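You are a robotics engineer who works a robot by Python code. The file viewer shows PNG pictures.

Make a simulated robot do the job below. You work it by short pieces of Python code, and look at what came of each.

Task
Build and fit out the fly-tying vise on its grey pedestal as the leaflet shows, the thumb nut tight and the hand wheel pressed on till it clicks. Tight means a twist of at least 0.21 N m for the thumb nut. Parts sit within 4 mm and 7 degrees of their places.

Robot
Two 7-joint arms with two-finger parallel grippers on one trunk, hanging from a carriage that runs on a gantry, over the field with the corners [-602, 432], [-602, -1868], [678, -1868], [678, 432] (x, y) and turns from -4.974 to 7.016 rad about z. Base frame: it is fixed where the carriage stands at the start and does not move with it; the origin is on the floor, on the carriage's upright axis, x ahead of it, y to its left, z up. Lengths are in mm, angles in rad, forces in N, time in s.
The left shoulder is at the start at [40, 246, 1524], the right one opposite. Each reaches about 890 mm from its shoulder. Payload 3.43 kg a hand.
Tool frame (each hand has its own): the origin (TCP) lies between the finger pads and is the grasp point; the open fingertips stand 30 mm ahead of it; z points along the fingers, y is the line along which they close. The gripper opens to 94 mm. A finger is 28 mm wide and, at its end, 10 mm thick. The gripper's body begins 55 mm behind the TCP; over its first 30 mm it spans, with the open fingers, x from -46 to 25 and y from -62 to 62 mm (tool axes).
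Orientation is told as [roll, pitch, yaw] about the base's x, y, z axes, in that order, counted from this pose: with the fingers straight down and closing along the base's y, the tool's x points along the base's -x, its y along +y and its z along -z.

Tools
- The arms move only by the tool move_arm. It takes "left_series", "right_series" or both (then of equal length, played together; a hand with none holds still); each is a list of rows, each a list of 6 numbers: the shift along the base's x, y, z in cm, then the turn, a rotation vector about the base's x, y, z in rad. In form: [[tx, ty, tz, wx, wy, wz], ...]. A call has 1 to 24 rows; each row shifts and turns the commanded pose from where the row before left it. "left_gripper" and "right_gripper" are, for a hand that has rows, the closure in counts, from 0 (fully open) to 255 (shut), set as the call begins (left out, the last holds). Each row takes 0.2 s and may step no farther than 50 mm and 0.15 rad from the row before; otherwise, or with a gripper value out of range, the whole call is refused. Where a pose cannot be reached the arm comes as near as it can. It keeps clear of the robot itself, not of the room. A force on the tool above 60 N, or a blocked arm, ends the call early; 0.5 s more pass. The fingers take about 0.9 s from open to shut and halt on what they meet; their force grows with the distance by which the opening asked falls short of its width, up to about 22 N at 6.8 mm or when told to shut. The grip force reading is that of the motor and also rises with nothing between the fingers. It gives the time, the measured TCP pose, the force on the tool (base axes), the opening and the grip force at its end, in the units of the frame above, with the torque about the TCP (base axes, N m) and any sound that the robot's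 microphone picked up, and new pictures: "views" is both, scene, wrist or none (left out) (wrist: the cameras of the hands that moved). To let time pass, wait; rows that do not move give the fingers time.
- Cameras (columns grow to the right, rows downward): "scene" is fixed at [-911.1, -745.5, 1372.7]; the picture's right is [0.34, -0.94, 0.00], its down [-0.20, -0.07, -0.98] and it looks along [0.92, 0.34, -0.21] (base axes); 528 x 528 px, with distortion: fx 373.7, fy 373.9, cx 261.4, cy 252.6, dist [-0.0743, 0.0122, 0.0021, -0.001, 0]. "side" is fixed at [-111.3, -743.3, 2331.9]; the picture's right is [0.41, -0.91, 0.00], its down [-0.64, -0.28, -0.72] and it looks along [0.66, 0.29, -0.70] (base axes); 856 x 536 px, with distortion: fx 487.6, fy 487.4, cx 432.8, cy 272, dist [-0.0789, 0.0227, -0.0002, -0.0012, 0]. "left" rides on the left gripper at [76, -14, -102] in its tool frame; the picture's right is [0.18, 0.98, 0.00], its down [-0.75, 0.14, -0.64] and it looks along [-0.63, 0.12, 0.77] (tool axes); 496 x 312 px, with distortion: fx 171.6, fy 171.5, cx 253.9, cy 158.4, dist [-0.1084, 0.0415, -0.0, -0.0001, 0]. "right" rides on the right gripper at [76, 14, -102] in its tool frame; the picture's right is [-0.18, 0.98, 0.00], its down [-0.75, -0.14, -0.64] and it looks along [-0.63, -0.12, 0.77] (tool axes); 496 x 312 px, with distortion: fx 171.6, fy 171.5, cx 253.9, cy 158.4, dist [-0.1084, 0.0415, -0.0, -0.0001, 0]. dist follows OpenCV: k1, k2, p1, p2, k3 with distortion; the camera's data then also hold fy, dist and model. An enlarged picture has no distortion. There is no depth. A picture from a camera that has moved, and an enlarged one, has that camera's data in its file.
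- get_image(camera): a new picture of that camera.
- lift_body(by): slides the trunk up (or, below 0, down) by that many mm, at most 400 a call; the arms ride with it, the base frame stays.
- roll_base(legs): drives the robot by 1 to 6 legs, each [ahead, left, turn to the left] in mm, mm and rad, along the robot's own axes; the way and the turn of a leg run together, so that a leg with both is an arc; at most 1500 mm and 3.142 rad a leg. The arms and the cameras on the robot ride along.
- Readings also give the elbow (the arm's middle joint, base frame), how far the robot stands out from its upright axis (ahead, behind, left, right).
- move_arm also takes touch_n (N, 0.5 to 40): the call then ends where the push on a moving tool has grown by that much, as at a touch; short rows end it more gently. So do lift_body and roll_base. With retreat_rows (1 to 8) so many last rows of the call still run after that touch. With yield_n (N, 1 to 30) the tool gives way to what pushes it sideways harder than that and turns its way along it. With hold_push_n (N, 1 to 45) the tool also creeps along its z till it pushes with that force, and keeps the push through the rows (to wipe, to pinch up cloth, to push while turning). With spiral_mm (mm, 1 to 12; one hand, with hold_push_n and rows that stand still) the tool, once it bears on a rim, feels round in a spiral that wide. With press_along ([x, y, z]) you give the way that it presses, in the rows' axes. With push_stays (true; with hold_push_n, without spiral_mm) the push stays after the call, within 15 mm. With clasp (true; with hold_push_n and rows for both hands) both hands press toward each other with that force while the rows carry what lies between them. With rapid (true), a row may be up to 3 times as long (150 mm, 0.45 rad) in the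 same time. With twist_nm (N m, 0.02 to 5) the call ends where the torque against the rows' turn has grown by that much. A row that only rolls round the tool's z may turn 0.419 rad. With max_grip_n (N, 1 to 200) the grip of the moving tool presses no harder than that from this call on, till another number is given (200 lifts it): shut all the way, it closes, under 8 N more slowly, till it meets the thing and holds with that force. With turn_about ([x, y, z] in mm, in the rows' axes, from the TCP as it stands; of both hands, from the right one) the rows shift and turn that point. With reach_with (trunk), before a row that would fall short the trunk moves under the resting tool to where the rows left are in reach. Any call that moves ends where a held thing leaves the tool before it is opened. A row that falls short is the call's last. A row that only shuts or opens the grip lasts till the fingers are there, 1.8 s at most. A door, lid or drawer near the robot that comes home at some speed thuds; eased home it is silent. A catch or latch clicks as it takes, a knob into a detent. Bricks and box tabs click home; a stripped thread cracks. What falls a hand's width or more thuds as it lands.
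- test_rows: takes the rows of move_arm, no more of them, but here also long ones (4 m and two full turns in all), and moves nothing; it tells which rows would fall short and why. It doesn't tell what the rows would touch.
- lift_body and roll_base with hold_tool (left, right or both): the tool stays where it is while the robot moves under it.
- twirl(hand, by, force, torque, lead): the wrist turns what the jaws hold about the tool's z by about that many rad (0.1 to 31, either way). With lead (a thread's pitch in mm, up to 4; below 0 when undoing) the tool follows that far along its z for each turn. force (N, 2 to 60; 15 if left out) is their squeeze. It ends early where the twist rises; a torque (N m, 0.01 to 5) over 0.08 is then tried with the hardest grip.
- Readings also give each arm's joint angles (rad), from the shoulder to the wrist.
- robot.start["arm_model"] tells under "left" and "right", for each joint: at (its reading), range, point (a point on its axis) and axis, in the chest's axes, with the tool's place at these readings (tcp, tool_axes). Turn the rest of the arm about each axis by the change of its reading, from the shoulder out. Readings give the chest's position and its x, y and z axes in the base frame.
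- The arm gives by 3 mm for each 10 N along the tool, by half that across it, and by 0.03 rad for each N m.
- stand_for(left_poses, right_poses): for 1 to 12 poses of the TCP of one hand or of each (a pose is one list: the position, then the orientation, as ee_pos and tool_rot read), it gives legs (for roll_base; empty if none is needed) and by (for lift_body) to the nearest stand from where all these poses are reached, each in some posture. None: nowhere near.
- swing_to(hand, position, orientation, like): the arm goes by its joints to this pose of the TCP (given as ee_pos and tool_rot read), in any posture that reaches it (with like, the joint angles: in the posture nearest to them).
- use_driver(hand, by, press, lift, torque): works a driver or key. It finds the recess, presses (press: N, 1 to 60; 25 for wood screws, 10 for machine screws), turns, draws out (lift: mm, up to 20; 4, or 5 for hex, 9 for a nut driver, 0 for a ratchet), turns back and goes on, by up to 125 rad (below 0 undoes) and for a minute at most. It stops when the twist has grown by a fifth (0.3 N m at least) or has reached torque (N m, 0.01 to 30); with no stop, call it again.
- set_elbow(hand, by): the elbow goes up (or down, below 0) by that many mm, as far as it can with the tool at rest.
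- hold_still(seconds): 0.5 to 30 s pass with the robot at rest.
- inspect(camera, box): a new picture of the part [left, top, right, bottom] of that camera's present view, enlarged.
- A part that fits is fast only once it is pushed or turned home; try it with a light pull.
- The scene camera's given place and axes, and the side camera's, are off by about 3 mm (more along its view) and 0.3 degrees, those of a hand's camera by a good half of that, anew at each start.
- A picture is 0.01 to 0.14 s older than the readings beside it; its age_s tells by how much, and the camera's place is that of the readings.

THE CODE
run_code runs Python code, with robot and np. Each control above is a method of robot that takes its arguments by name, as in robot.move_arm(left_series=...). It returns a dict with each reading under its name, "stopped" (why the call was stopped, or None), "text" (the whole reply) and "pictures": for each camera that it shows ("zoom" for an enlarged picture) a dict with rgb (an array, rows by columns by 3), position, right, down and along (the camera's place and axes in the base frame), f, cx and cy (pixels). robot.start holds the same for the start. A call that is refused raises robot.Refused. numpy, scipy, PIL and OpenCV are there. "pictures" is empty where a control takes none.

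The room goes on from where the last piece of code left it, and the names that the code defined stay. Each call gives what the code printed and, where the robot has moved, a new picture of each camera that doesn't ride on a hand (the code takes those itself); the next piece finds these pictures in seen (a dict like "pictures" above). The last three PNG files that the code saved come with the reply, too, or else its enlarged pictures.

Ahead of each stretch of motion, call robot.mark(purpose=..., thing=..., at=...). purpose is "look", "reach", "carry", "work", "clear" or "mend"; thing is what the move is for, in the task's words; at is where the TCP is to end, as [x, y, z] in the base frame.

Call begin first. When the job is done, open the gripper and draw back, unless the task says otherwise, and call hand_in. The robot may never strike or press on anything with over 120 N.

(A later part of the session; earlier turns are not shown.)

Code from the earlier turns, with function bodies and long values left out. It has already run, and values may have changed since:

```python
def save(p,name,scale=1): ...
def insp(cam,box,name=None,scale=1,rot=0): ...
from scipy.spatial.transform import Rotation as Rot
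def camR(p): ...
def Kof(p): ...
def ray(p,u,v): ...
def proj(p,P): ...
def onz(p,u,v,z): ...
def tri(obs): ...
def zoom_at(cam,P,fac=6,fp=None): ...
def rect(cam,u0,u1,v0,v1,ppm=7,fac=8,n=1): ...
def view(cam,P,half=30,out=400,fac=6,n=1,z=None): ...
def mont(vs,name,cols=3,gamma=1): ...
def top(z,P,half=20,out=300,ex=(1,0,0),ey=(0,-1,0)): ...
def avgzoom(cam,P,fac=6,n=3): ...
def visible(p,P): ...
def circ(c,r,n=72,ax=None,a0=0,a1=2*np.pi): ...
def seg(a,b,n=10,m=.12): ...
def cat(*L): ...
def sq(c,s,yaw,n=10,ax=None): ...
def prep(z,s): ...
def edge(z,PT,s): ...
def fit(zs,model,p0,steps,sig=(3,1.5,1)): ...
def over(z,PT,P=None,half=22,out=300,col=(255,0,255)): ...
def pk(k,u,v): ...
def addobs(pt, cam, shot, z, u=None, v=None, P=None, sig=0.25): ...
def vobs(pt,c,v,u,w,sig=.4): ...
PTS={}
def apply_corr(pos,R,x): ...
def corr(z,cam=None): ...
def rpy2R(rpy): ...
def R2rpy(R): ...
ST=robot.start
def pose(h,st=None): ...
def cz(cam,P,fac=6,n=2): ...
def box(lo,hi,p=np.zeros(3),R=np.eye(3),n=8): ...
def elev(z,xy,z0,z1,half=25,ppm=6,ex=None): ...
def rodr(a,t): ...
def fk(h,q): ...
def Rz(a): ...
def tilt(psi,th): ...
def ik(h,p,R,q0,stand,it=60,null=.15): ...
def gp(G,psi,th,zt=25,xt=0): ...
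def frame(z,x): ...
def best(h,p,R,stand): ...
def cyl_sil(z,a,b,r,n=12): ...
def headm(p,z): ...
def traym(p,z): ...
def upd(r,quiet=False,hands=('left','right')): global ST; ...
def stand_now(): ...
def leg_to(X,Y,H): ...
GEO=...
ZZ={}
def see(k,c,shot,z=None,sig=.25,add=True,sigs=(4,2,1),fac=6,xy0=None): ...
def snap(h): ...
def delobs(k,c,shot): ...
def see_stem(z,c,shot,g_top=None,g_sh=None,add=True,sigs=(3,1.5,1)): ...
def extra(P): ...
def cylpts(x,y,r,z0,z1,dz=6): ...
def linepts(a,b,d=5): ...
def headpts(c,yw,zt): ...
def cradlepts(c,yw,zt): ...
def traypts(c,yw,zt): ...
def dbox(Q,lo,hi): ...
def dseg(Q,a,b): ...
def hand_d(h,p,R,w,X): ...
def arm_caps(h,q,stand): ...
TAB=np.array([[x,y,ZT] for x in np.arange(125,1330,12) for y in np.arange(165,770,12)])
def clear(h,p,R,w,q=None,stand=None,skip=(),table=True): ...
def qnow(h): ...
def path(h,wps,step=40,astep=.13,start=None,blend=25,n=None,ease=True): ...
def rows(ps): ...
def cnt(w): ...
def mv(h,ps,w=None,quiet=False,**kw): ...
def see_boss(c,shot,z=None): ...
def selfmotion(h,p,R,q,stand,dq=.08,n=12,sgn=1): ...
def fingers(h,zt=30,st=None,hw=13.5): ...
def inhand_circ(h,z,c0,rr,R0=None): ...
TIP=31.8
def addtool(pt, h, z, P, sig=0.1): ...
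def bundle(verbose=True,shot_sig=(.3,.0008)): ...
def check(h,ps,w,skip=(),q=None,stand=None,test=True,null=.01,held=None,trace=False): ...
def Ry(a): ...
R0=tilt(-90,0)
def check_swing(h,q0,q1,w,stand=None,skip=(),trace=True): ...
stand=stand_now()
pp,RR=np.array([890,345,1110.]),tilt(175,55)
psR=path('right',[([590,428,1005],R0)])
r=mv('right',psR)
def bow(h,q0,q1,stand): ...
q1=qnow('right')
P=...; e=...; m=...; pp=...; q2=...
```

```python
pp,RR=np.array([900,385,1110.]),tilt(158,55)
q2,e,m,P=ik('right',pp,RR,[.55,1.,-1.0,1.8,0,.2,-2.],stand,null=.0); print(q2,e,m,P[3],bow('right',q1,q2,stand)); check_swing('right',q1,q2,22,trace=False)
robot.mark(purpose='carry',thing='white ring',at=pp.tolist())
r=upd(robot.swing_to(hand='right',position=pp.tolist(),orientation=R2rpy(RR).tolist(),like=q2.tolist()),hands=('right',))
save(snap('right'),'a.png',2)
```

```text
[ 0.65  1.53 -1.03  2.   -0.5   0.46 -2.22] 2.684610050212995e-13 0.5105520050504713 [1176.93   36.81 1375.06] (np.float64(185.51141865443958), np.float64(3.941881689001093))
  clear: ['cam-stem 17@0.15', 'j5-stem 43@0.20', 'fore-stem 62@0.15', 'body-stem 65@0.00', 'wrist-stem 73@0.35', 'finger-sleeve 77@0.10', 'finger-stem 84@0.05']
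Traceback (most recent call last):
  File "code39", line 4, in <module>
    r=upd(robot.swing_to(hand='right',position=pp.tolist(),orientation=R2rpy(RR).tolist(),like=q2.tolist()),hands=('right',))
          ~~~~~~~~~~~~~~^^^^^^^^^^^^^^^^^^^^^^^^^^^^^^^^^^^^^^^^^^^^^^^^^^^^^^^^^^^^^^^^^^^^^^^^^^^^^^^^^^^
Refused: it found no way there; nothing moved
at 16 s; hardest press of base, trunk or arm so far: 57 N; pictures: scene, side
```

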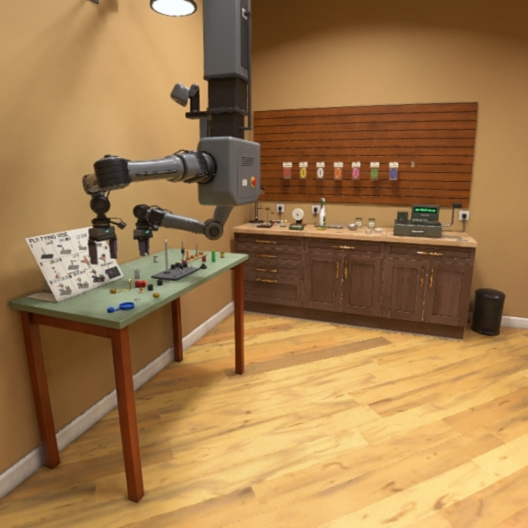

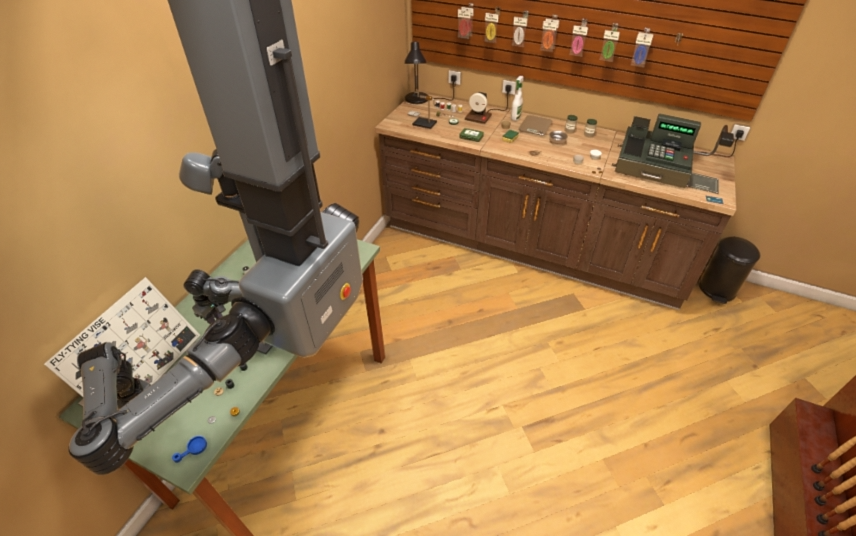

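```python
def Rzt(a): return rodr(np.array([0,0,1.]),np.radians(a))
def tr(psi,th,roll): return tilt(psi,th)@Rzt(roll)
# roll about the tool's own z: +180 puts the camera underneath
for wp in([([610,490,1050],tr(95,30,175)),([680,530,1100],tr(110,50,140)),([790,500,1125],tr(135,55,75)),([900,385,1110],tilt(160,55))],
          [([600,480,1055],tr(100,28,-170)),([680,510,1110],tr(115,45,150)),([790,480,1125],tr(140,55,85)),([900,385,1110],tilt(160,55))]):
    psR=path('right',wp,blend=40,astep=.145,step=45)
    for nl in(0,.03): check('right',psR,22,null=nl,trace=nl==0,test=nl==0)
```

```text
0 [ 0.37 -0.11 -0.64  1.57  0.35 -1.96  0.31] [ 783.  142. 1096.] 0.0
    2 [ 0.37 -0.04 -0.69  1.67  0.33 -1.82  0.3 ] [ 808.  144. 1093.] 0.0
    4 [ 0.38  0.07 -0.74  1.76  0.3  -1.62  0.28] [ 843.  146. 1092.] 0.0
    6 [ 0.34  0.14 -0.68  1.84  0.19 -1.48  0.11] [ 866.  134. 1088.] 0.0
    8 [ 0.26  0.13 -0.53  1.9  -0.   -1.35 -0.11] [ 869.  111. 1079.] 0.0
    10 [ 0.18  0.05 -0.29  1.94 -0.3  -1.23 -0.33] [ 848.   90. 1071.] 0.0
    12 [ 0.16 -0.   -0.09  1.96 -0.65 -1.14 -0.46] [ 836.   82. 1069.] 0.0
    14 [ 0.18  0.02  0.04  1.96 -0.98 -1.04 -0.51] [ 849.   89. 1071.] 0.0
    16 [ 0.21  0.12  0.09  1.95 -1.19 -0.89 -0.58] [ 884.  100. 1077.] 0.0
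    18 [ 0.25  0.23  0.11  1.93 -1.32 -0.74 -0.73] [ 921.  109. 1087.] 0.0
    20 [ 0.28  0.33  0.13  1.9  -1.41 -0.6  -0.92] [ 953.  117. 1100.] 0.0
    22 [ 0.24  0.39  0.18  1.91 -1.44 -0.45 -1.19] [ 975.  103. 1105.] 0.0
    24 [ 0.19  0.46  0.22  1.91 -1.47 -0.31 -1.48] [ 996.   86. 1110.] 0.0
    26 [ 0.15  0.56  0.24  1.9  -1.47 -0.16 -1.76] [1025.   70. 1123.] 0.0
    28 [ 0.1   0.66  0.24  1.89 -1.47 -0.02 -2.05] [1054.   56. 1141.] 0.0
    30 [ 0.06  0.77  0.23  1.88 -1.47  0.1  -2.34] [1081.   44. 1163.] 0.0
    32 [ 0.03  0.85  0.22  1.88 -1.47  0.17 -2.55] [1098.   36. 1181.] 0.0
rows 32 ik err 0.0 margin 0.00 J2min -0.09 q [ 0.03  0.85  0.22  1.88 -1.47  0.17 -2.55] elbow [1098.   36. 1181.]
  clear: ['cam-stem 38@7.5', 'body-stem 65@0', 'j5-stem 78@6', 'finger-stem 86@0', 'finger-sleeve 87@0', 'fore-stem 89@0', 'finger-ped 117@0']
rows 32 ik err 0.0 margin 0.05 J2min -0.08 q [ 0.05  1.42 -0.32  1.97 -0.7   0.45 -2.31] elbow [1173.   31. 1339.]
  clear: ['cam-stem 38@7.5', 'body-stem 65@0', 'j5-stem 78@6', 'finger-stem 86@0', 'finger-sleeve 87@0', 'fore-stem 89@0', 'finger-ped 117@0']
    0 [ 0.37 -0.11 -0.64  1.57  0.35 -1.96  0.31] [ 783.  142. 1096.] 0.0
    2 [ 0.36 -0.04 -0.68  1.68  0.36 -1.82  0.33] [ 805.  141. 1092.] 0.0
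    4 [ 0.35  0.05 -0.72  1.8   0.35 -1.61  0.33] [ 836.  138. 1089.] 0.0
    6 [ 0.28  0.06 -0.6   1.89  0.21 -1.52  0.1 ] [ 844.  118. 1080.] 0.0
    8 [ 0.19 -0.01 -0.4   1.95  0.02 -1.44 -0.2 ] [ 824.   91. 1072.] 0.0
    10 [ 0.12 -0.2  -0.13  1.99 -0.26 -1.39 -0.54] [ 768.   70. 1074.] 0.0
    12 [ 0.12 -0.4   0.16  2.02 -0.6  -1.38 -0.84] [ 712.   66. 1091.] 14.5
    14 [ 0.3  -0.4   0.46  1.95 -1.47 -1.31 -0.4 ] [ 720.  118. 1104.] 27.1
    16 [ 0.25  0.06  0.18  1.97 -1.47 -0.92 -0.29] [ 865.  112. 1079.] 0.3
    18 [ 0.26  0.22  0.16  1.96 -1.47 -0.71 -0.49] [ 918.  112. 1088.] 0.1
    20 [ 0.27  0.36  0.14  1.93 -1.47 -0.52 -0.71] [ 963.  112. 1102.] 0.0
    22 [ 0.23  0.43  0.16  1.93 -1.47 -0.39 -1.  ] [ 987.   99. 1109.] 0.0
    24 [ 0.19  0.5   0.2   1.93 -1.47 -0.26 -1.3 ] [1007.   83. 1115.] 0.0
    26 [ 0.15  0.57  0.22  1.92 -1.47 -0.14 -1.59] [1028.   70. 1125.] 0.0
    28 [ 0.11  0.65  0.23  1.9  -1.47 -0.03 -1.89] [1051.   58. 1139.] 0.0
    30 [ 0.08  0.74  0.23  1.89 -1.47  0.07 -2.18] [1074.   47. 1157.] 0.0
    32 [ 0.04  0.83  0.22  1.88 -1.47  0.15 -2.48] [1094.   38. 1176.] 0.0
rows 33 ik err 68.9 margin 0.00 J2min -0.40 q [ 0.03  0.85  0.22  1.88 -1.47  0.17 -2.55] elbow [1098.   36. 1181.]
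  clear: ['cam-stem 52@7.5', 'body-stem 65@0', 'finger-stem 86@0', 'finger-sleeve 87@0', 'fore-stem 89@0', 'j5-stem 89@0', 'finger-ped 117@0']
rows 33 ik err 33.3 margin 0.00 J2min -0.40 q [ 0.07  1.43 -0.35  1.97 -0.68  0.46 -2.3 ] elbow [1174.   32. 1343.]
  clear: ['cam-stem 52@7.5', 'body-stem 65@0', 'finger-stem 86@0', 'finger-sleeve 87@0', 'fore-stem 89@0', 'j5-stem 89@0', 'finger-ped 117@0']
at 16 s; hardest press of base, trunk or arm so far: 57 N; pictures: none, as the robot has not moved
```

```python
for wp in([([615,490,1055],tr(95,30,178)),([690,530,1105],tr(110,50,160)),([800,500,1120],tr(140,65,125)),([900,390,1090],tr(178,72,90))],):
    psR=path('right',wp,blend=40,astep=.145,step=45)
    for nl in(0,.01,.03): check('right',psR,22,null=nl,trace=nl==0,test=nl==0)
```

```text
0 [ 0.37 -0.11 -0.64  1.57  0.35 -1.96  0.31] [ 783.  142. 1096.] 0.0
    2 [ 0.37 -0.03 -0.68  1.68  0.34 -1.83  0.31] [ 809.  144. 1093.] 0.0
    4 [ 0.38  0.08 -0.73  1.78  0.32 -1.62  0.3 ] [ 845.  145. 1092.] 0.0
    6 [ 0.29  0.11 -0.6   1.88  0.19 -1.45  0.1 ] [ 860.  120. 1082.] 0.0
    8 [ 0.16 -0.02 -0.29  1.95 -0.1  -1.29 -0.19] [ 824.   82. 1069.] 0.0
    10 [ 0.11 -0.28  0.12  1.98 -0.63 -1.2  -0.41] [ 750.   66. 1078.] 0.0
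    12 [ 0.26 -0.39  0.52  1.92 -1.34 -1.12 -0.33] [ 726.  108. 1097.] 0.0
    14 [ 0.25 -0.03  0.39  1.88 -1.47 -0.75 -0.22] [ 841.  109. 1077.] 0.5
    16 [ 0.24  0.22  0.32  1.81 -1.47 -0.43 -0.35] [ 923.  105. 1087.] 0.1
    18 [ 0.2   0.41  0.28  1.74 -1.47 -0.11 -0.59] [ 982.   88. 1103.] 0.1
    20 [ 0.18  0.6   0.18  1.64 -1.47  0.2  -0.87] [1037.   78. 1133.] 0.1
    22 [ 0.22  0.82 -0.03  1.53 -1.47  0.48 -1.19] [1086.   81. 1179.] 0.1
    24 [ 0.33  0.97 -0.28  1.46 -1.47  0.68 -1.44] [1115.   91. 1221.] 0.1
rows 24 ik err 2.6 margin 0.00 J2min -0.40 q [ 0.33  0.97 -0.28  1.46 -1.47  0.68 -1.44] elbow [1115.   91. 1221.]
  clear: ['cam-stem 42@7', 'body-stem 65@0', 'j5-stem 82@5.5', 'body-jaw 85@24', 'finger-stem 86@0', 'finger-sleeve 87@0', 'fore-stem 89@0']
  test: every row is in reach
rows 24 ik err 0.0 margin 0.05 J2min -0.30 q [ 0.35  1.01 -0.35  1.48 -1.4   0.72 -1.42] elbow [1122.   90. 1232.]
  clear: ['cam-stem 42@7', 'body-stem 65@0', 'j5-stem 82@5.5', 'body-jaw 85@24', 'finger-stem 86@0', 'finger-sleeve 87@0', 'fore-stem 89@0']
rows 24 ik err 0.0 margin 0.05 J2min -0.19 q [ 0.46  1.16 -0.66  1.55 -1.1   0.87 -1.28] elbow [1143.   88. 1274.]
  clear: ['cam-stem 42@7', 'body-stem 65@0', 'j5-stem 82@5.5', 'body-jaw 85@24', 'finger-stem 86@0', 'finger-sleeve 87@0', 'fore-stem 89@0']
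at 16 s; hardest press of base, trunk or arm so far: 57 N; pictures: scene, side
```

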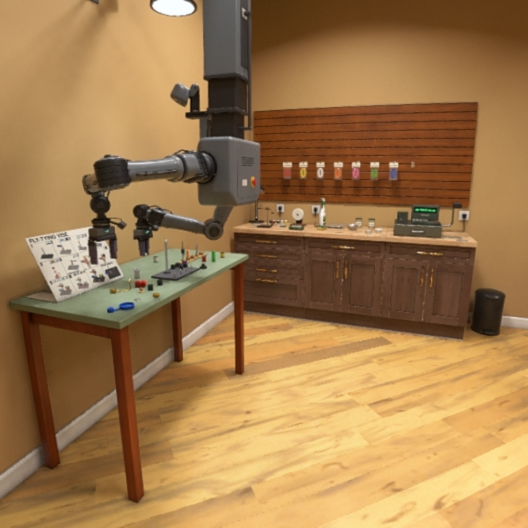

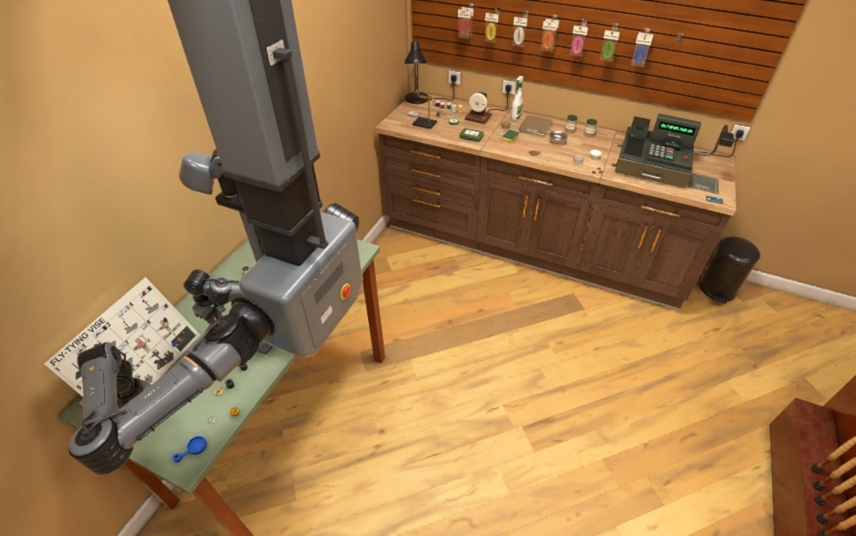

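```python
def jpath(h,qs,stand=None,n=40):
    stand=stand_now() if stand is None else stand; C=Rz(stand[3]); W=[]
    for a,b in zip(qs[:-1],qs[1:]):
        for t in np.linspace(0,1,9)[1:]:
            tp,tR,_,_=fk(h,a+(b-a)*t); W.append((C@tp+stand[:3],C@tR))
    return W
for pp,RR,g in(([900,390,1100],tr(175,65,90),[1.2,1.3,-1.6,1.7,-.5,.8,-.8]),([900,390,1110],tr(170,55,120),[1.3,1.2,-1.7,1.8,-.6,.5,-.3])):
    q2,e,m,P=ik('right',pp,RR,g,stand,null=0); print(q2,e,bow('right',q1,q2,stand))
    psR=path('right',jpath('right',[q1,q2]),blend=20,astep=.145,step=45)
    for nl in(0,.02): check('right',psR,22,null=nl,trace=nl==0,test=False)
```

```text
[ 1.2   1.38 -1.64  1.74 -0.54  0.86 -0.9 ] 3.2979810967187003e-13 (np.float64(203.9267066393815), np.float64(0.0))
    0 [ 0.37 -0.11 -0.64  1.57  0.35 -1.96  0.31] [ 783.  142. 1096.] 0.0
    2 [ 0.41 -0.05 -0.68  1.58  0.29 -1.84  0.26] [ 804.  155. 1099.] 0.0
    4 [ 0.46  0.04 -0.74  1.6   0.23 -1.67  0.2 ] [ 834.  169. 1104.] 0.0
    6 [ 0.51  0.14 -0.8   1.61  0.16 -1.5   0.13] [ 865.  182. 1113.] 0.0
    8 [ 0.57  0.24 -0.87  1.62  0.11 -1.31  0.07] [ 897.  195. 1127.] 0.0
    10 [ 0.62  0.34 -0.94  1.63  0.06 -1.13 -0.02] [ 929.  203. 1142.] 0.0
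    12 [ 0.67  0.44 -1.01  1.64  0.02 -0.93 -0.12] [ 959.  210. 1160.] 0.0
    14 [ 0.71  0.54 -1.05  1.66 -0.05 -0.73 -0.23] [ 991.  208. 1178.] 0.0
    16 [ 0.75  0.64 -1.09  1.66 -0.13 -0.51 -0.35] [1021.  205. 1198.] 0.0
    18 [ 0.78  0.77 -1.12  1.68 -0.24 -0.27 -0.46] [1055.  194. 1222.] 0.0
    20 [ 0.82  0.92 -1.16  1.7  -0.37  0.01 -0.59] [1092.  174. 1253.] 0.0
    22 [ 0.85  1.09 -1.19  1.71 -0.5   0.32 -0.73] [1126.  144. 1287.] 0.0
    24 [ 0.86  1.25 -1.21  1.73 -0.61  0.62 -0.86] [1152.  107. 1320.] 0.0
    26 [ 0.87  1.36 -1.24  1.73 -0.69  0.84 -0.97] [1165.   81. 1342.] 0.0
rows 26 ik err 0.0 margin 0.05 J2min -0.09 q [ 0.87  1.36 -1.24  1.73 -0.69  0.84 -0.97] elbow [1165.   81. 1342.]
  clear: ['cam-stem 50@6.5', 'finger-leaflet 61@11.5', 'j5-stem 62@8', 'body-stem 65@0', 'fore-stem 74@5', 'wrist-stem 78@14', 'finger-stem 86@0']
rows 26 ik err 0.0 margin 0.05 J2min -0.09 q [ 0.85  1.36 -1.21  1.73 -0.7   0.83 -0.97] elbow [1165.   81. 1341.]
  clear: ['cam-stem 50@6.5', 'finger-leaflet 61@11.5', 'j5-stem 62@8', 'body-stem 65@0', 'fore-stem 74@5', 'wrist-stem 78@14', 'finger-stem 86@0']
[ 1.32  1.43 -1.68  1.87 -0.64  0.64 -0.29] 3.735290965632319e-13 (np.float64(211.80532506671133), np.float64(0.0))
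    0 [ 0.37 -0.11 -0.64  1.57  0.35 -1.96  0.31] [ 783.  142. 1096.] 0.0
    2 [ 0.42 -0.04 -0.69  1.59  0.3  -1.84  0.27] [ 807.  158. 1100.] 0.0
    4 [ 0.48  0.07 -0.76  1.61  0.24 -1.66  0.23] [ 841.  175. 1108.] 0.0
    6 [ 0.54  0.17 -0.83  1.64  0.18 -1.49  0.18] [ 874.  190. 1120.] 0.0
    8 [ 0.6   0.28 -0.9   1.65  0.13 -1.29  0.11] [ 909.  203. 1136.] 0.0
    10 [ 0.64  0.38 -0.93  1.68  0.05 -1.1   0.02] [ 942.  207. 1150.] 0.0
    12 [ 0.66  0.49 -0.94  1.71 -0.06 -0.88 -0.07] [ 976.  205. 1165.] 0.0
    14 [ 0.69  0.61 -0.93  1.73 -0.21 -0.66 -0.15] [1012.  199. 1184.] 0.0
    16 [ 0.71  0.76 -0.93  1.75 -0.4  -0.4  -0.21] [1055.  185. 1212.] 0.0
    18 [ 0.73  0.96 -0.92  1.78 -0.61 -0.09 -0.27] [1102.  157. 1251.] 0.0
    20 [ 0.72  1.15 -0.91  1.81 -0.75  0.22 -0.32] [1139.  119. 1291.] 0.0
    22 [ 0.66  1.35 -0.9   1.85 -0.81  0.53 -0.35] [1165.   74. 1334.] 0.0
rows 23 ik err 0.0 margin 0.05 J2min -0.09 q [ 0.65  1.39 -0.9   1.85 -0.82  0.6  -0.36] elbow [1169.   65. 1343.]
  clear: ['cam-stem 59@6', 'body-stem 65@0', 'finger-leaflet 73@9.5', 'j5-stem 75@6.5', 'fore-stem 80@4', 'finger-stem 86@0', 'finger-sleeve 87@0']
rows 23 ik err 0.0 margin 0.05 J2min -0.09 q [ 0.66  1.39 -0.91  1.85 -0.82  0.6  -0.36] elbow [1169.   65. 1344.]
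  clear: ['cam-stem 59@6', 'body-stem 65@0', 'finger-leaflet 73@9.5', 'j5-stem 75@6.5', 'fore-stem 80@4', 'finger-stem 86@0', 'finger-sleeve 87@0']
at 16 s; hardest press of base, trunk or arm so far: 57 N; pictures: none, as the robot has not moved
```

```python
pp,RR=[900,340,1110],tr(170,55,120)
q2,e,m,P=ik('right',pp,RR,[1.3,1.3,-1.7,1.8,-.6,.5,-.3],stand,null=0)
psR=path('right',jpath('right',[q1,q2]),blend=20,astep=.145,step=45); check('right',psR,22,null=0)
robot.mark(purpose='carry',thing='white ring',at=pp)
if len(psR)<=25: r=mv('right',psR)
save(snap('right'),'a.png',2)
```

```text
rows 24 ik err 0.0 margin 0.05 J2min -0.09 q [ 0.55  1.56 -0.94  2.02 -0.63  0.6  -0.31] elbow [1178.   30. 1384.]
  clear: ['cam-stem 55@6', 'body-stem 65@0', 'j5-stem 74@5.5', 'fore-stem 81@4', 'finger-leaflet 84@8', 'finger-stem 86@0', 'finger-sleeve 87@0']
  test: every row is in reach
t=21.7 stopped=None
  right [ 900.9  340.8 1109. ] rpy [-0.899, -0.426, -2.064] F [0.1, 0.1, -0.8] T [-0.01, -0.03, 0.0] open 19.4 grip 21.8 
     q [ 0.57  1.56 -0.96  2.01 -0.62  0.61 -0.3 ] elbow [1177.0, 26.1, 1380.5]
  text: right joints allow a turn about the tool's z of: [3.316, -2.618] | hardest press of base, trunk or arm so far: 57 N
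at 22 s; hardest press of base, trunk or arm so far: 57 N; pictures: scene, side, a.png
```

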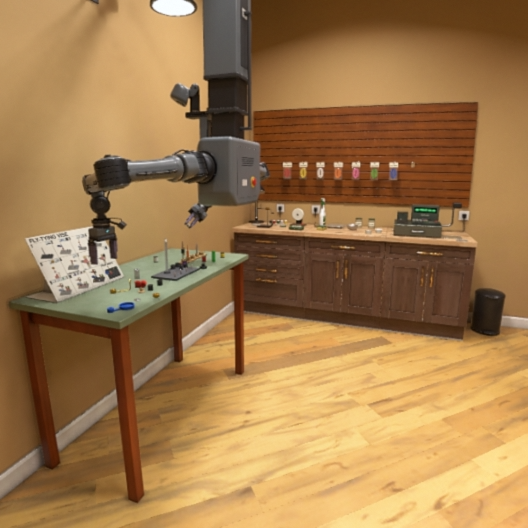

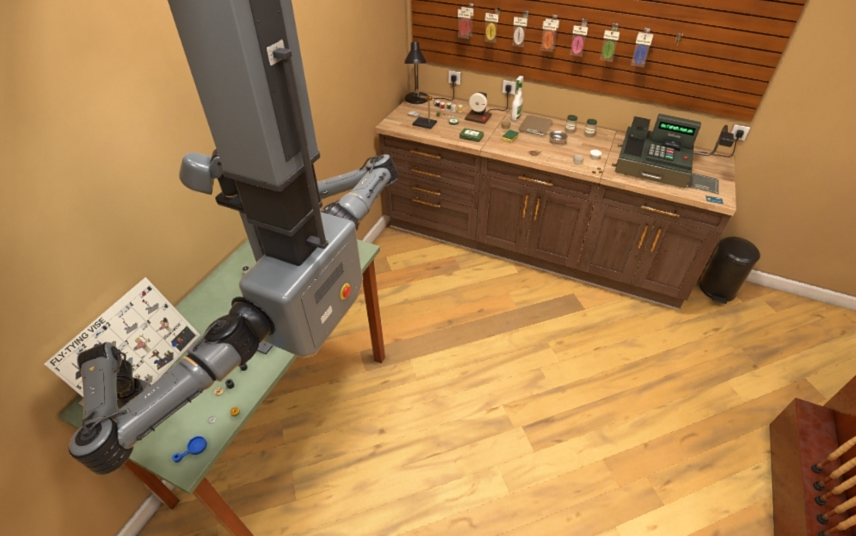

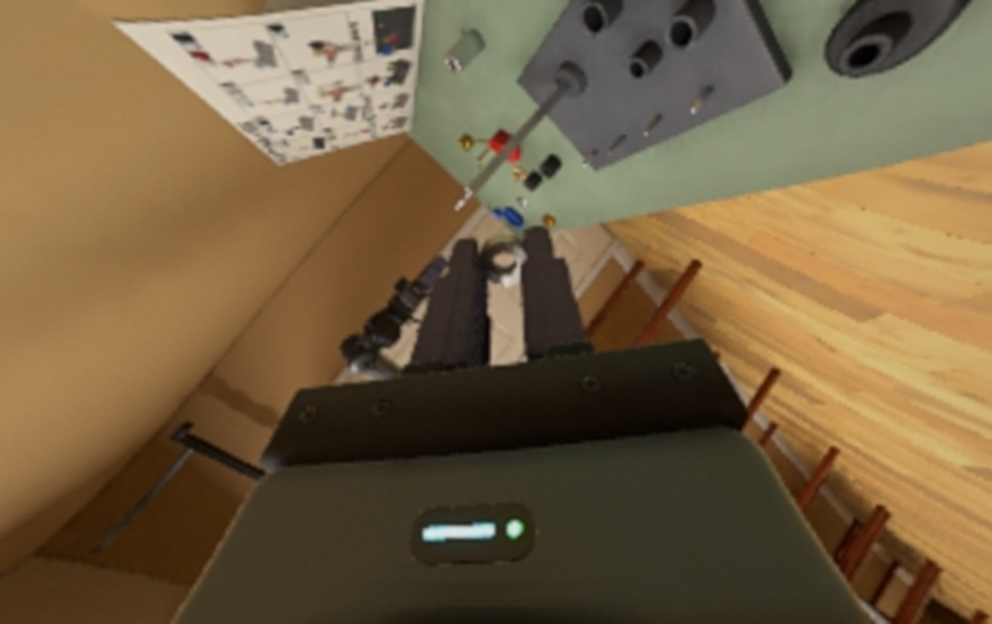

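```python
ims=[see(k,'right',4) for k in['sleeve','sSilver','sOrange','sBrass','wheel']]+[see_boss('right',4)]
z=cz('right',PTS['shoulder']+[0,0,8],n=3); 
def stem_model(p,z,s=10.0):
    x,y,zt,zs,yw=p; c=np.array([x,y,0.]); up=np.array([0,0,1.]); yw=np.radians(yw)
    C=[c+(s/2**.5-.2)*np.array([np.cos(yw+np.pi/4+k*np.pi/2),np.sin(yw+np.pi/4+k*np.pi/2),0]) for k in range(4)]
    v=c-z['position']; lat=[np.cross(v,a-c)[2] for a in C]
    L=[seg(C[i]+up*(zs-1),C[i]+up*(zs-35),20) for i in(np.argmin(lat),np.argmax(lat))]
    return cat(*L,cyl_sil(z,c+up*(zs+6),c+up*(zt-1),2.95,16),circ(c+up*zt,2.05,24),sq(c+up*zs,9.5,yw,6))
p,s=fit(z,lambda p,z:stem_model([p[0],p[1],p[2],p[2]-20.5,0],z),[*PTS['studtop']],[.3,.3,.3],sig=(3,1.5,1)); print(p-PTS['studtop'],s)
addobs('studtop','right',4,z,P=p,sig=.2)
ims.append(over(z,stem_model([*p,p[2]-20.5,0],z),half=25,out=240))
zp=cz('right',[740,340,858],1.8)
def pedm(p):
    x,y,yw,a,b=p; R=Rz(np.radians(yw)); C=[np.array([x,y,858.6])+R@[i*a/2,j*b/2,0] for i,j in((-1,-1),(1,-1),(1,1),(-1,1))]
    return cat(seg(C[0],C[1],40,.05),seg(C[3],C[0],30,.05),seg(C[3],C[3]*.7+C[2]*.3,10))
pq,s=fit(zp,lambda p:pedm([p[0],p[1],p[2],240,150]),[739,341.5,0],[1,1,.5]); print('ped',pq,s)
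save(over(zp,pedm([*pq,240,150]),half=140,out=600),'b.png')
mont(ims,'a.png',4,.7)
_=bundle(['studtop','sp1','sleeve','boss','wheel','T_ring'])
```

```text
sleeve right d [-0.98 -1.29] [ 13.23  10.02 -38.12] 0.34
sSilver right d [ 1.51 -0.82] [9.89 5.73] 0.23
sOrange right d [-1.17 -0.77] [9.44 9.45] 0.29
sBrass right d [-1.31 -1.36] [10.87 10.87] 0.31
wheel right d [-0.09  0.47] [9.83 4.78] 0.18
boss [-2.48 -1.35] 0.22689354047089225
[ 2.53 -0.95  1.58] 0.2865325858863265
ped [735.55 340.67  -0.29] 0.3225123333780503
left [-0.8  -0.24 -0.61] [1.23 1.68 1.03] sd [0.56 0.72 0.72] [1.43 1.18 1.08]
right [ 1.4  -1.31 -1.79] [-0.33 -1.89 -0.85] sd [0.27 0.5  0.56] [0.91 0.88 0.79]
T_ring [ 1.72 -0.04 24.58] sd [1.02 0.15 1.84] riT:0.0
boss [698.14 371.45 869.94] sd [0.38 0.29 0.65] sc0:0.3 ri0:0.6 ri1:0.3 ri2:0.2 ri4:0.4
sleeve [595.41 484.95 893.96] sd [0.34 0.34 0.64] sc0:0.7 si0:0.3 le0:0.1 ri0:0.3 ri1:0.1 le1:0.2 ri4:0.1
sp1 [455.91 299.08 871.27] sd [0.29 0.29 0.64] sc0:0.2 si0:0.0 le0:0.2 ri0:0.1 le1:0.1
studtop [ 698.15  371.42 1045.82] sd [0.39 0.27 0.62] sc0:0.3 si0:0.3 ri0:1.0 ri1:0.0 ri4:0.1
wheel [901.49 269.   869.69] sd [0.5  0.41 0.67] si0:0.1 sc0:1.1 ri4:0.2
at 22 s; hardest press of base, trunk or arm so far: 57 N; pictures: b.png, a.png
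```

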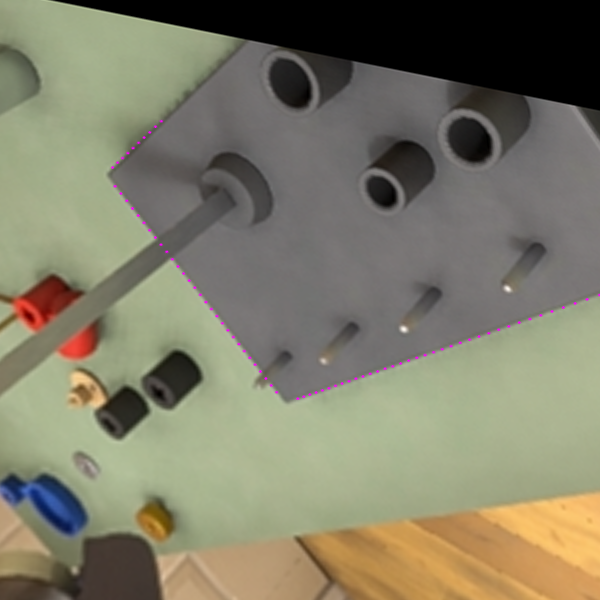

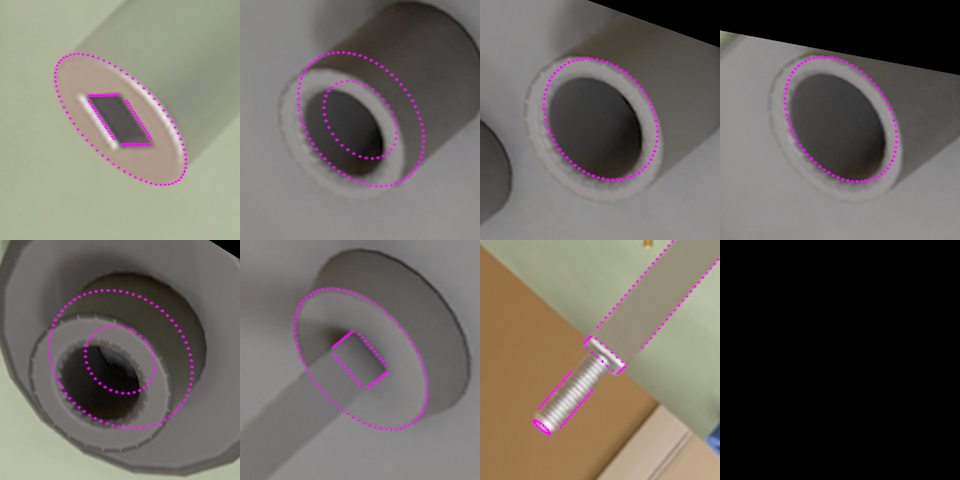

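```python
def grid(z,m,xy,rng=4.5,st=.5,s=1.5):
    best=(-1,None)
    for dx in np.arange(-rng,rng+.01,st):
        for dy in np.arange(-rng,rng+.01,st):
            q=np.array(xy[:2])+[dx,dy]; e=edge(z,m(q),s).mean()
            if e>best[0]: best=(e,q)
    return best[1]
def see(k,c,shot,z=None,sig=.25,add=True,fac=6,xy0=None,rng=4,out=240):
    R,r,yw=GEO[k]; zt=PTS[k][2]; z=z or cz(c,PTS[k],fac); ZZ[k,c,shot]=z; xy=PTS[k][:2] if xy0 is None else xy0
    ppm=z['f']/np.linalg.norm(PTS[k]-z['position']); s0=max(1.2,.35*ppm)
    if yw is None:
        m=lambda p:cat(circ([p[0],p[1],zt],R),circ([p[0],p[1],zt],r,48)); p=grid(z,m,xy,rng,.5,s0); p,s=fit(z,m,p,[.3,.3],sig=(s0,1))
        m=lambda p:cat(circ([p[0],p[1],zt],p[2]),circ([p[0],p[1],zt],p[3],48)); p,s=fit(z,m,[*p,R,r],[.2,.2,.1,.1],sig=(1.2,))
    else:
        m=lambda p:cat(circ([p[0],p[1],zt],R),sq([p[0],p[1],zt],10.9,np.radians(p[2] if len(p)>2 else yw),16)); p=grid(z,m,xy,rng,.5,s0); p,s=fit(z,m,[*p,yw],[.3,.3,2],sig=(s0,1))
        m=lambda p:cat(circ([p[0],p[1],zt],p[2]),sq([p[0],p[1],zt],p[3],np.radians(p[4]),16)); p,s=fit(z,m,[p[0],p[1],R,10.9,p[2]],[.2,.2,.1,.1,1],sig=(1.2,))
    print(k,c,'d',p[:2]-PTS[k][:2],p[2:],round(s,2)); global LAST; LAST=p
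    if add: addobs(k,c,shot,z,P=[p[0],p[1],zt],sig=sig)
    return over(z,m(p),half=R+6,out=out)
GEO['tray']=(13,None,-24.5)
for k in['sSilver','sOrange','sBrass','wheel']: delobs(k,'right',4)
_=bundle(False)
ims=[see(k,'right',4,z=corr(ZZ[k,'right',4])) for k in['sSilver','sOrange','sBrass','wheel']]; mont(ims,'a.png',4,.7)
_=bundle(['studtop','sp1','sleeve','boss','wheel','T_ring','sSilver','sOrange','washer'])
ZT=PTS['sp1'][2]-25; print('ZT',ZT)
def gpose(xy,zc,psi,th,ahead=3):
    """TCP pose with the fingers' lowest corner at height zc, 'ahead' mm beyond the part's axis"""
    R=tilt(psi,th); hh=np.array([np.cos(np.radians(psi)),np.sin(np.radians(psi)),0])
    return np.array([xy[0],xy[1],zc])+ahead*hh-R@[-13.5,0,TIP],R
G=gpose(PTS['sp1'],ZT+3,45,52); pre=(G[0]+[-8,-8,42],G[1])
q1=qnow('left'); stand=stand_now()
q2,e,m,P=ik('left',*pre,[.7,.8,-1.5,2,-.3,-.6,-2.],stand,null=.02); print(pre[0],q2,e,m,P[3],bow('left',q1,q2,stand)); check_swing('left',q1,q2,94)
```

```text
sSilver right d [-0.53 -0.62] [9.53 6.49] 0.37
sOrange right d [-0.87 -0.81] [11.13  8.01] 0.35
sBrass right d [-1.05 -1.35] [12.52  9.49] 0.35
wheel right d [-1.84 -1.49] [9.45 5.43] 0.37
left [-0.86 -0.11 -0.89] [1.29 1.83 1.1 ] sd [0.57 0.72 0.72] [1.44 1.18 1.08]
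right [ 1.49 -1.15 -2.34] [ 0.01 -1.63 -0.73] sd [0.27 0.49 0.56] [0.9  0.88 0.8 ]
T_ring [ 1.52 -0.04 24.65] sd [1.02 0.15 1.83] riT:0.0
boss [698.08 371.25 870.45] sd [0.38 0.28 0.64] sc0:0.1 ri0:0.5 ri1:0.3 ri2:0.2 ri4:0.0
sOrange [833.  341.1 881.9] sd [0.46 0.34 0.62] ri1:0.1 si0:0.3 sc0:0.9 ri4:0.1
sSilver [787.94 341.09 881.99] sd [0.43 0.33 0.61] ri1:0.1 si0:0.2 sc0:0.2 ri4:0.0
sleeve [595.41 484.82 894.38] sd [0.34 0.33 0.64] sc0:0.5 si0:0.3 le0:0.0 ri0:0.3 ri1:0.2 le1:0.2 ri4:0.1
sp1 [455.86 298.94 871.87] sd [0.3  0.29 0.64] sc0:0.1 si0:0.0 le0:0.2 ri0:0.1 le1:0.1
studtop [ 698.1   371.22 1046.19] sd [0.38 0.27 0.62] sc0:0.6 si0:0.2 ri0:0.8 ri1:0.1 ri4:0.1
washer [320.82 268.79 849.29] sd [0.33 0.32 0.69] sc0:0.3 si0:0.1 le0:0.1 le1:0.1 le2:0.0
wheel [899.55 267.19 872.3 ] sd [0.5  0.41 0.67] si0:0.2 sc0:0.8 ri4:0.1
ZT 846.8706381824455
[438.14 281.22 922.09] [ 0.42  1.13 -1.59  2.1   0.3  -0.34 -2.41] 2.8371750822238344e-13 0.41171554362275975 [  54.34   67.6  1240.59] (np.float64(28.234758069591614), np.float64(0.0))
   0.0 [ 191.  308. 1073.] [-0. -0. -1.] 1.4
   0.1 [ 229.  315. 1043.] [ 0.1   0.04 -0.99] 1.37
   0.2 [ 266.  319. 1017.] [ 0.21  0.09 -0.97] 1.34
   0.3 [301. 320. 995.] [ 0.3   0.13 -0.94] 1.32
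   0.4 [335. 319. 976.] [ 0.39  0.18 -0.9 ] 1.29
   0.5 [364. 316. 961.] [ 0.47  0.23 -0.85] 1.26
   0.6 [390. 311. 950.] [ 0.52  0.29 -0.8 ] 1.24
   0.7 [410. 306. 941.] [ 0.56  0.35 -0.75] 1.21
   0.8 [425. 299. 934.] [ 0.58  0.42 -0.7 ] 1.18
   0.9 [435. 291. 928.] [ 0.58  0.49 -0.65] 1.16
   1.0 [438. 281. 922.] [ 0.56  0.56 -0.62] 1.13
  clear: ['finger-peg 13@0.85', 'finger-table 30@0.80', 'finger-sp1 38@0.85', 'finger-cradle 40@0.95', 'finger-washer 56@0.55', 'finger-sp2 59@1.00', 'body-nut 60@1.00']
at 22 s; hardest press of base, trunk or arm so far: 57 N; pictures: a.png
```

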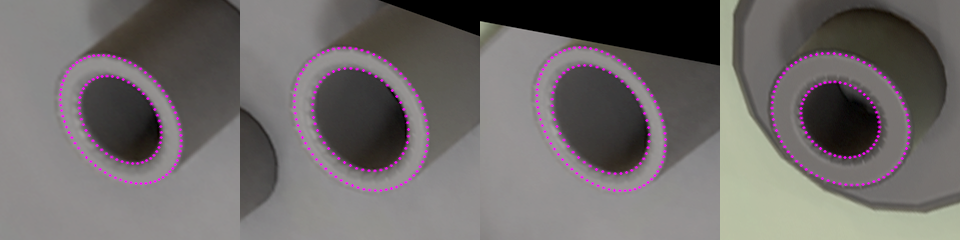

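```python
ZT=847.1; S=PTS['studtop'][:2].copy()
G=gpose(PTS['sp1'],ZT+3,45,52); pre=(G[0]+[-12,-12,70],G[1])
q2,e,m,P=ik('left',*pre,[.9,1.,-1.7,2,-.3,-.6,-2.],stand,null=.01); print(pre[0],q2,e,m,P[3],bow('left',q1,q2,stand)); check_swing('left',q1,q2,94,trace=False)
robot.mark(purpose='reach',thing='first black spacer',at=G[0].tolist())
r=upd(robot.swing_to(hand='left',position=pre[0].tolist(),orientation=R2rpy(pre[1]).tolist(),like=q2.tolist()),hands=('left',))
CMD={'left':pre}
save(snap('left'),'a.png',2)
```

```text
[434.14 277.22 950.32] [ 0.6   1.19 -1.78  2.19  0.34 -0.38 -2.37] 4.137297314554468e-13 0.32039344772806766 [  44.45   79.93 1267.34] (np.float64(30.255260422715683), np.float64(0.0))
  clear: ['finger-peg 35@0.80', 'finger-cradle 49@0.90', 'finger-table 49@0.75', 'finger-sp1 51@0.85', 'finger-washer 65@0.55', 'finger-nut 67@0.60', 'finger-head 80@0.90']
t=27.5 stopped=None
  left [433.9 277.4 950.4] rpy [-0.005, 0.907, -2.36] F [0.4, -0.3, -0.3] T [-0.01, 0.01, 0.01] open 93.7 grip 0.0 
     q [ 0.59  1.19 -1.76  2.19  0.34 -0.38 -2.38] elbow [44.3, 80.0, 1262.9]
  text: hardest press of base, trunk or arm so far: 57 N
at 28 s; hardest press of base, trunk or arm so far: 57 N; pictures: scene, side, a.png
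```

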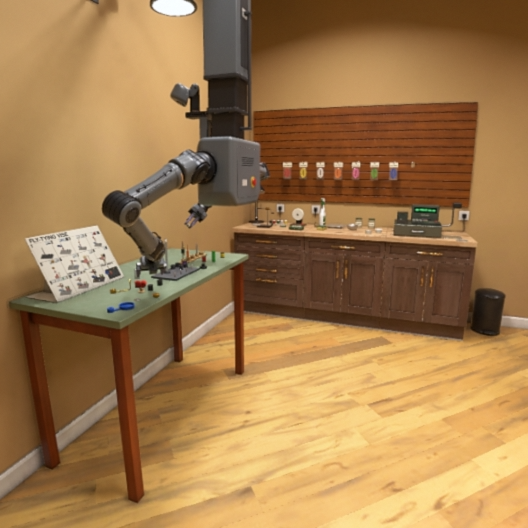

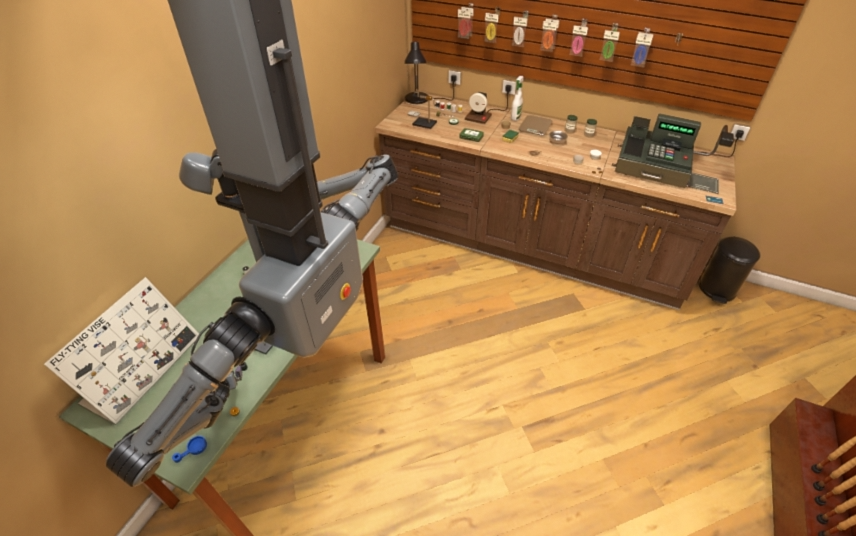

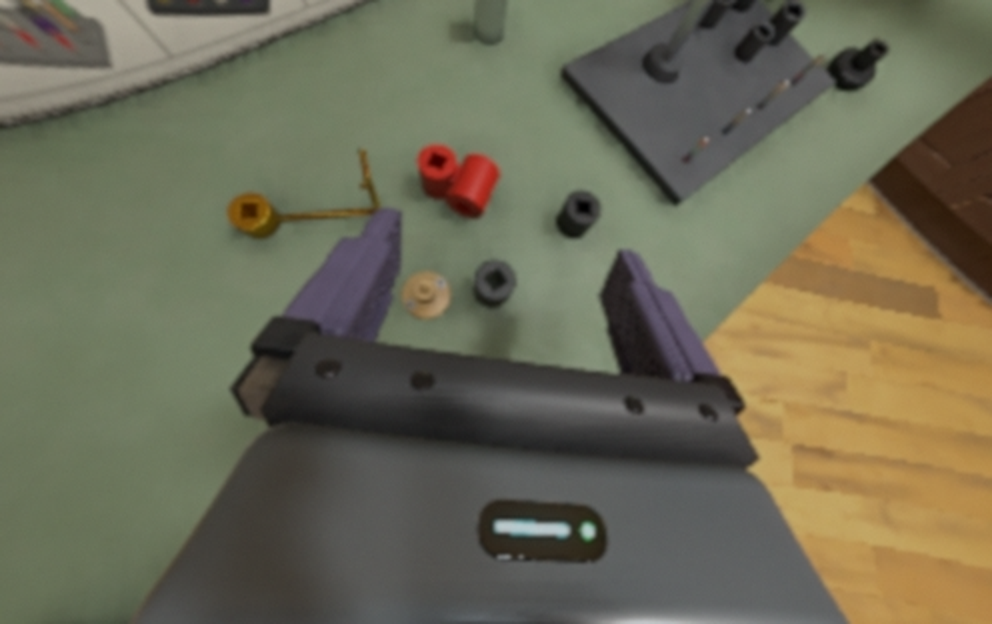

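```python
ims=[see(k,'left',5,rng=3) for k in['sp1','sp2','head','cradle']]+[see_boss('left',5)]
mont(ims,'a.png',5,.7)
_=bundle(['studtop','sp1','sp2','boss','head','cradle']); S=PTS['studtop'][:2].copy(); print(_[('left',5)])
def go(h,wps,w=None,chk=True,skip=(),held=None,wchk=None,dry=False,pk={},**kw):
    ps=path(h,wps,start=CMD[h],**pk)
    if chk: check(h,ps,wchk or w or ST[h+'_opening'],skip=skip,held=held,null=0,test=True)
    if dry: return ps
    r=mv(h,ps,w,**kw)
    CMD[h]=ps[-1] if not r['stopped'] else pose(h)
    p,R=pose(h); print('  off',p-ps[-1][0],'rot mrad',1000*Rot.from_matrix(R@ps[-1][1].T).as_rotvec())
    return r
G=gpose(PTS['sp1'],ZT+3,45,52)
go('left',[(G[0]+[-2,-2,30],G[1]),G],38,skip=('sp1',),dry=True,pk=dict(step=25));
```

```text
sp1 left d [0.47 2.02] [12.86 11.39 -2.99] 0.39
sp2 left d [0.43 2.05] [12.91 10.75 50.29] 0.46
head left d [0.38 2.39] [12.98 10.67 31.64] 0.45
cradle left d [0.01 2.96] [ 13.1   10.74 -30.2 ] 0.41
boss [0.73 2.5 ] 0.18518901173482397
left [-0.52  1.11 -1.26] [0.71 1.68 0.6 ] sd [0.43 0.48 0.63] [1.31 1.05 0.97]
right [ 1.5  -0.61 -2.77] [-0.11 -1.41 -0.82] sd [0.27 0.41 0.5 ] [0.89 0.88 0.82]
boss [698.22 371.52 870.95] sd [0.35 0.27 0.52] sc0:0.1 ri0:0.5 ri1:0.3 ri2:0.3 ri4:0.0 le5:0.3
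cradle [357.69 431.16 863.35] sd [0.25 0.28 0.54] sc0:0.2 si0:0.1 le0:0.1 le1:0.2 ri1:0.1 le5:0.2
head [473.46 385.63 875.33] sd [0.22 0.24 0.5 ] sc0:0.2 si0:0.1 le0:0.1 ri0:0.3 ri1:0.2 le1:0.1 ri2:0.2 le2:0.2 le5:0.0
sp1 [455.85 299.27 872.35] sd [0.24 0.26 0.53] sc0:0.2 si0:0.1 le0:0.2 ri0:0.1 le1:0.1 le5:0.1
sp2 [536.9  304.97 872.31] sd [0.28 0.26 0.53] sc0:0.5 le0:0.1 ri0:0.1 si1:0.1 le1:0.2 le5:0.1
studtop [ 698.25  371.46 1046.77] sd [0.35 0.26 0.51] sc0:0.6 si0:0.2 ri0:0.8 ri1:0.1 ri4:0.1
[ 0.26  0.27  0.13  0.   -0.   -0.  ]
rows 4 ik err 0.0 margin 0.32 J2min 1.02 q [ 0.54  1.02 -1.77  1.95  0.38 -0.3  -2.37] elbow [  75.   97. 1221.]
  clear: ['finger-peg 3@4', 'finger-table 4@4', 'body-nut 24@4', 'finger-head 30@4', 'body-table 34@4', 'finger-sp2 36@4', 'finger-cradle 66@2']
  test: every row is in reach
at 28 s; hardest press of base, trunk or arm so far: 57 N; pictures: scene, side, a.png
```

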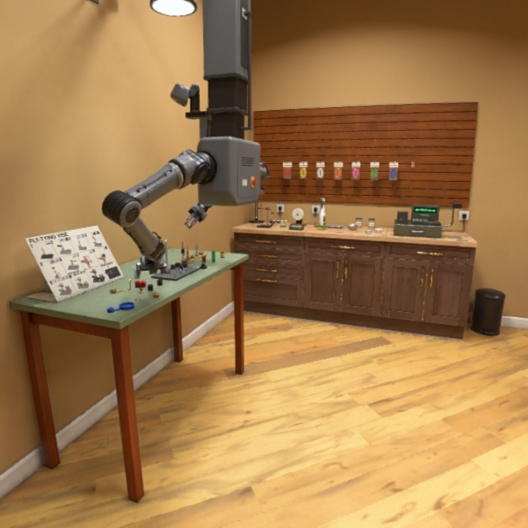

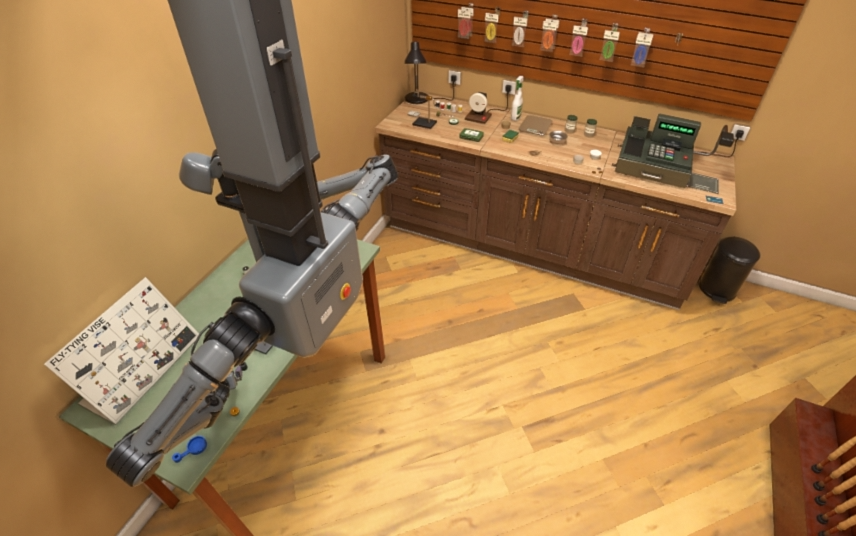

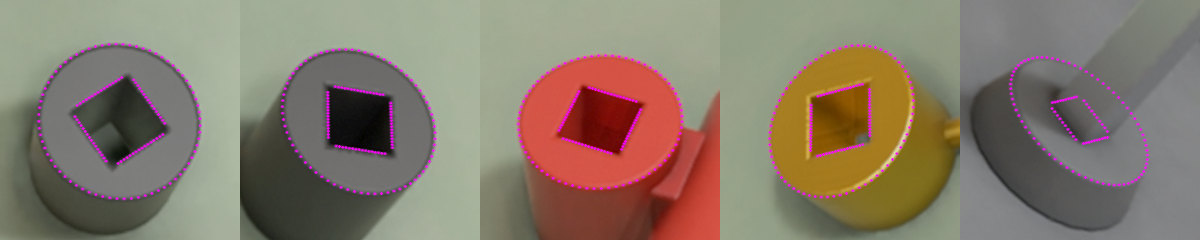

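```python
ZT=847.4; TAB[:,2]=ZT
G=gpose(PTS['sp1'],ZT+4,52,52)
r=go('left',[(G[0]+[-1,-1,35],G[1]),G],37,skip=('sp1',),pk=dict(step=13))
im=see('sp1','left',6,rng=2,out=400)
p,R=pose('left'); print('in tool',R.T@(np.array([*LAST[:2],PTS['sp1'][2]])-p))
if not r['stopped'] and abs((R.T@(np.array([*LAST[:2],PTS['sp1'][2]])-p))[1])<2.5:
    r=mv('left',[[0]*6],0)
    im2=see('sp1','left',7,rng=2,add=False,out=400); p,R=pose('left'); print('in tool',R.T@(np.array([*LAST[:2],PTS['sp1'][2]])-p))
    mont([im,im2],'a.png',2,.7)
```

```text
rows 7 ik err 0.0 margin 0.32 J2min 0.99 q [ 0.49  0.99 -1.77  1.97  0.5  -0.4  -2.37] elbow [  81.   91. 1209.]
  clear: ['finger-peg 3@7', 'finger-table 5@7', 'body-nut 25@7', 'finger-head 33@7', 'body-table 34@7', 'finger-sp2 35@7', 'finger-cradle 66@3.5']
  test: every row is in reach
t=29.4 stopped=None
  left [449.6 287.8 882. ] rpy [0.001, 0.908, -2.235] F [-0.7, -0.7, 0.0] T [-0.01, 0.0, 0.02] open 36.7 grip 0.1 
     q [ 0.48  0.99 -1.75  1.97  0.5  -0.4  -2.38] elbow [80.4, 89.8, 1209.3]
  text: left joints allow a turn about the tool's z of: [0.698, -6.283] | hardest press of base, trunk or arm so far: 57 N
  off [ 2.21 -0.63  0.38] rot mrad [-0.04 -0.75 -1.77]
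sp1 left d [-0.51 -0.84] [13.02 11.61 -2.28] 0.37
in tool [-0.28 -2.05 15.32]
t=30.1 stopped=None
  left [449.9 287.8 882.2] rpy [0.001, 0.908, -2.235] F [1.0, -0.4, 1.0] T [-0.01, 0.0, 0.02] open 24.8 grip 21.8 
     q [ 0.48  0.99 -1.75  1.97  0.5  -0.41 -2.38] elbow [80.4, 89.8, 1209.3]
  text: left joints allow a turn about the tool's z of: [0.698, -6.283] | hardest press of base, trunk or arm so far: 57 N
sp1 left d [ 0.3  -1.29] [13.   11.67 -2.38] 0.35
in tool [-0.46 -1.37 15.42]
at 30 s; hardest press of base, trunk or arm so far: 57 N; pictures: scene, side, a.png
```

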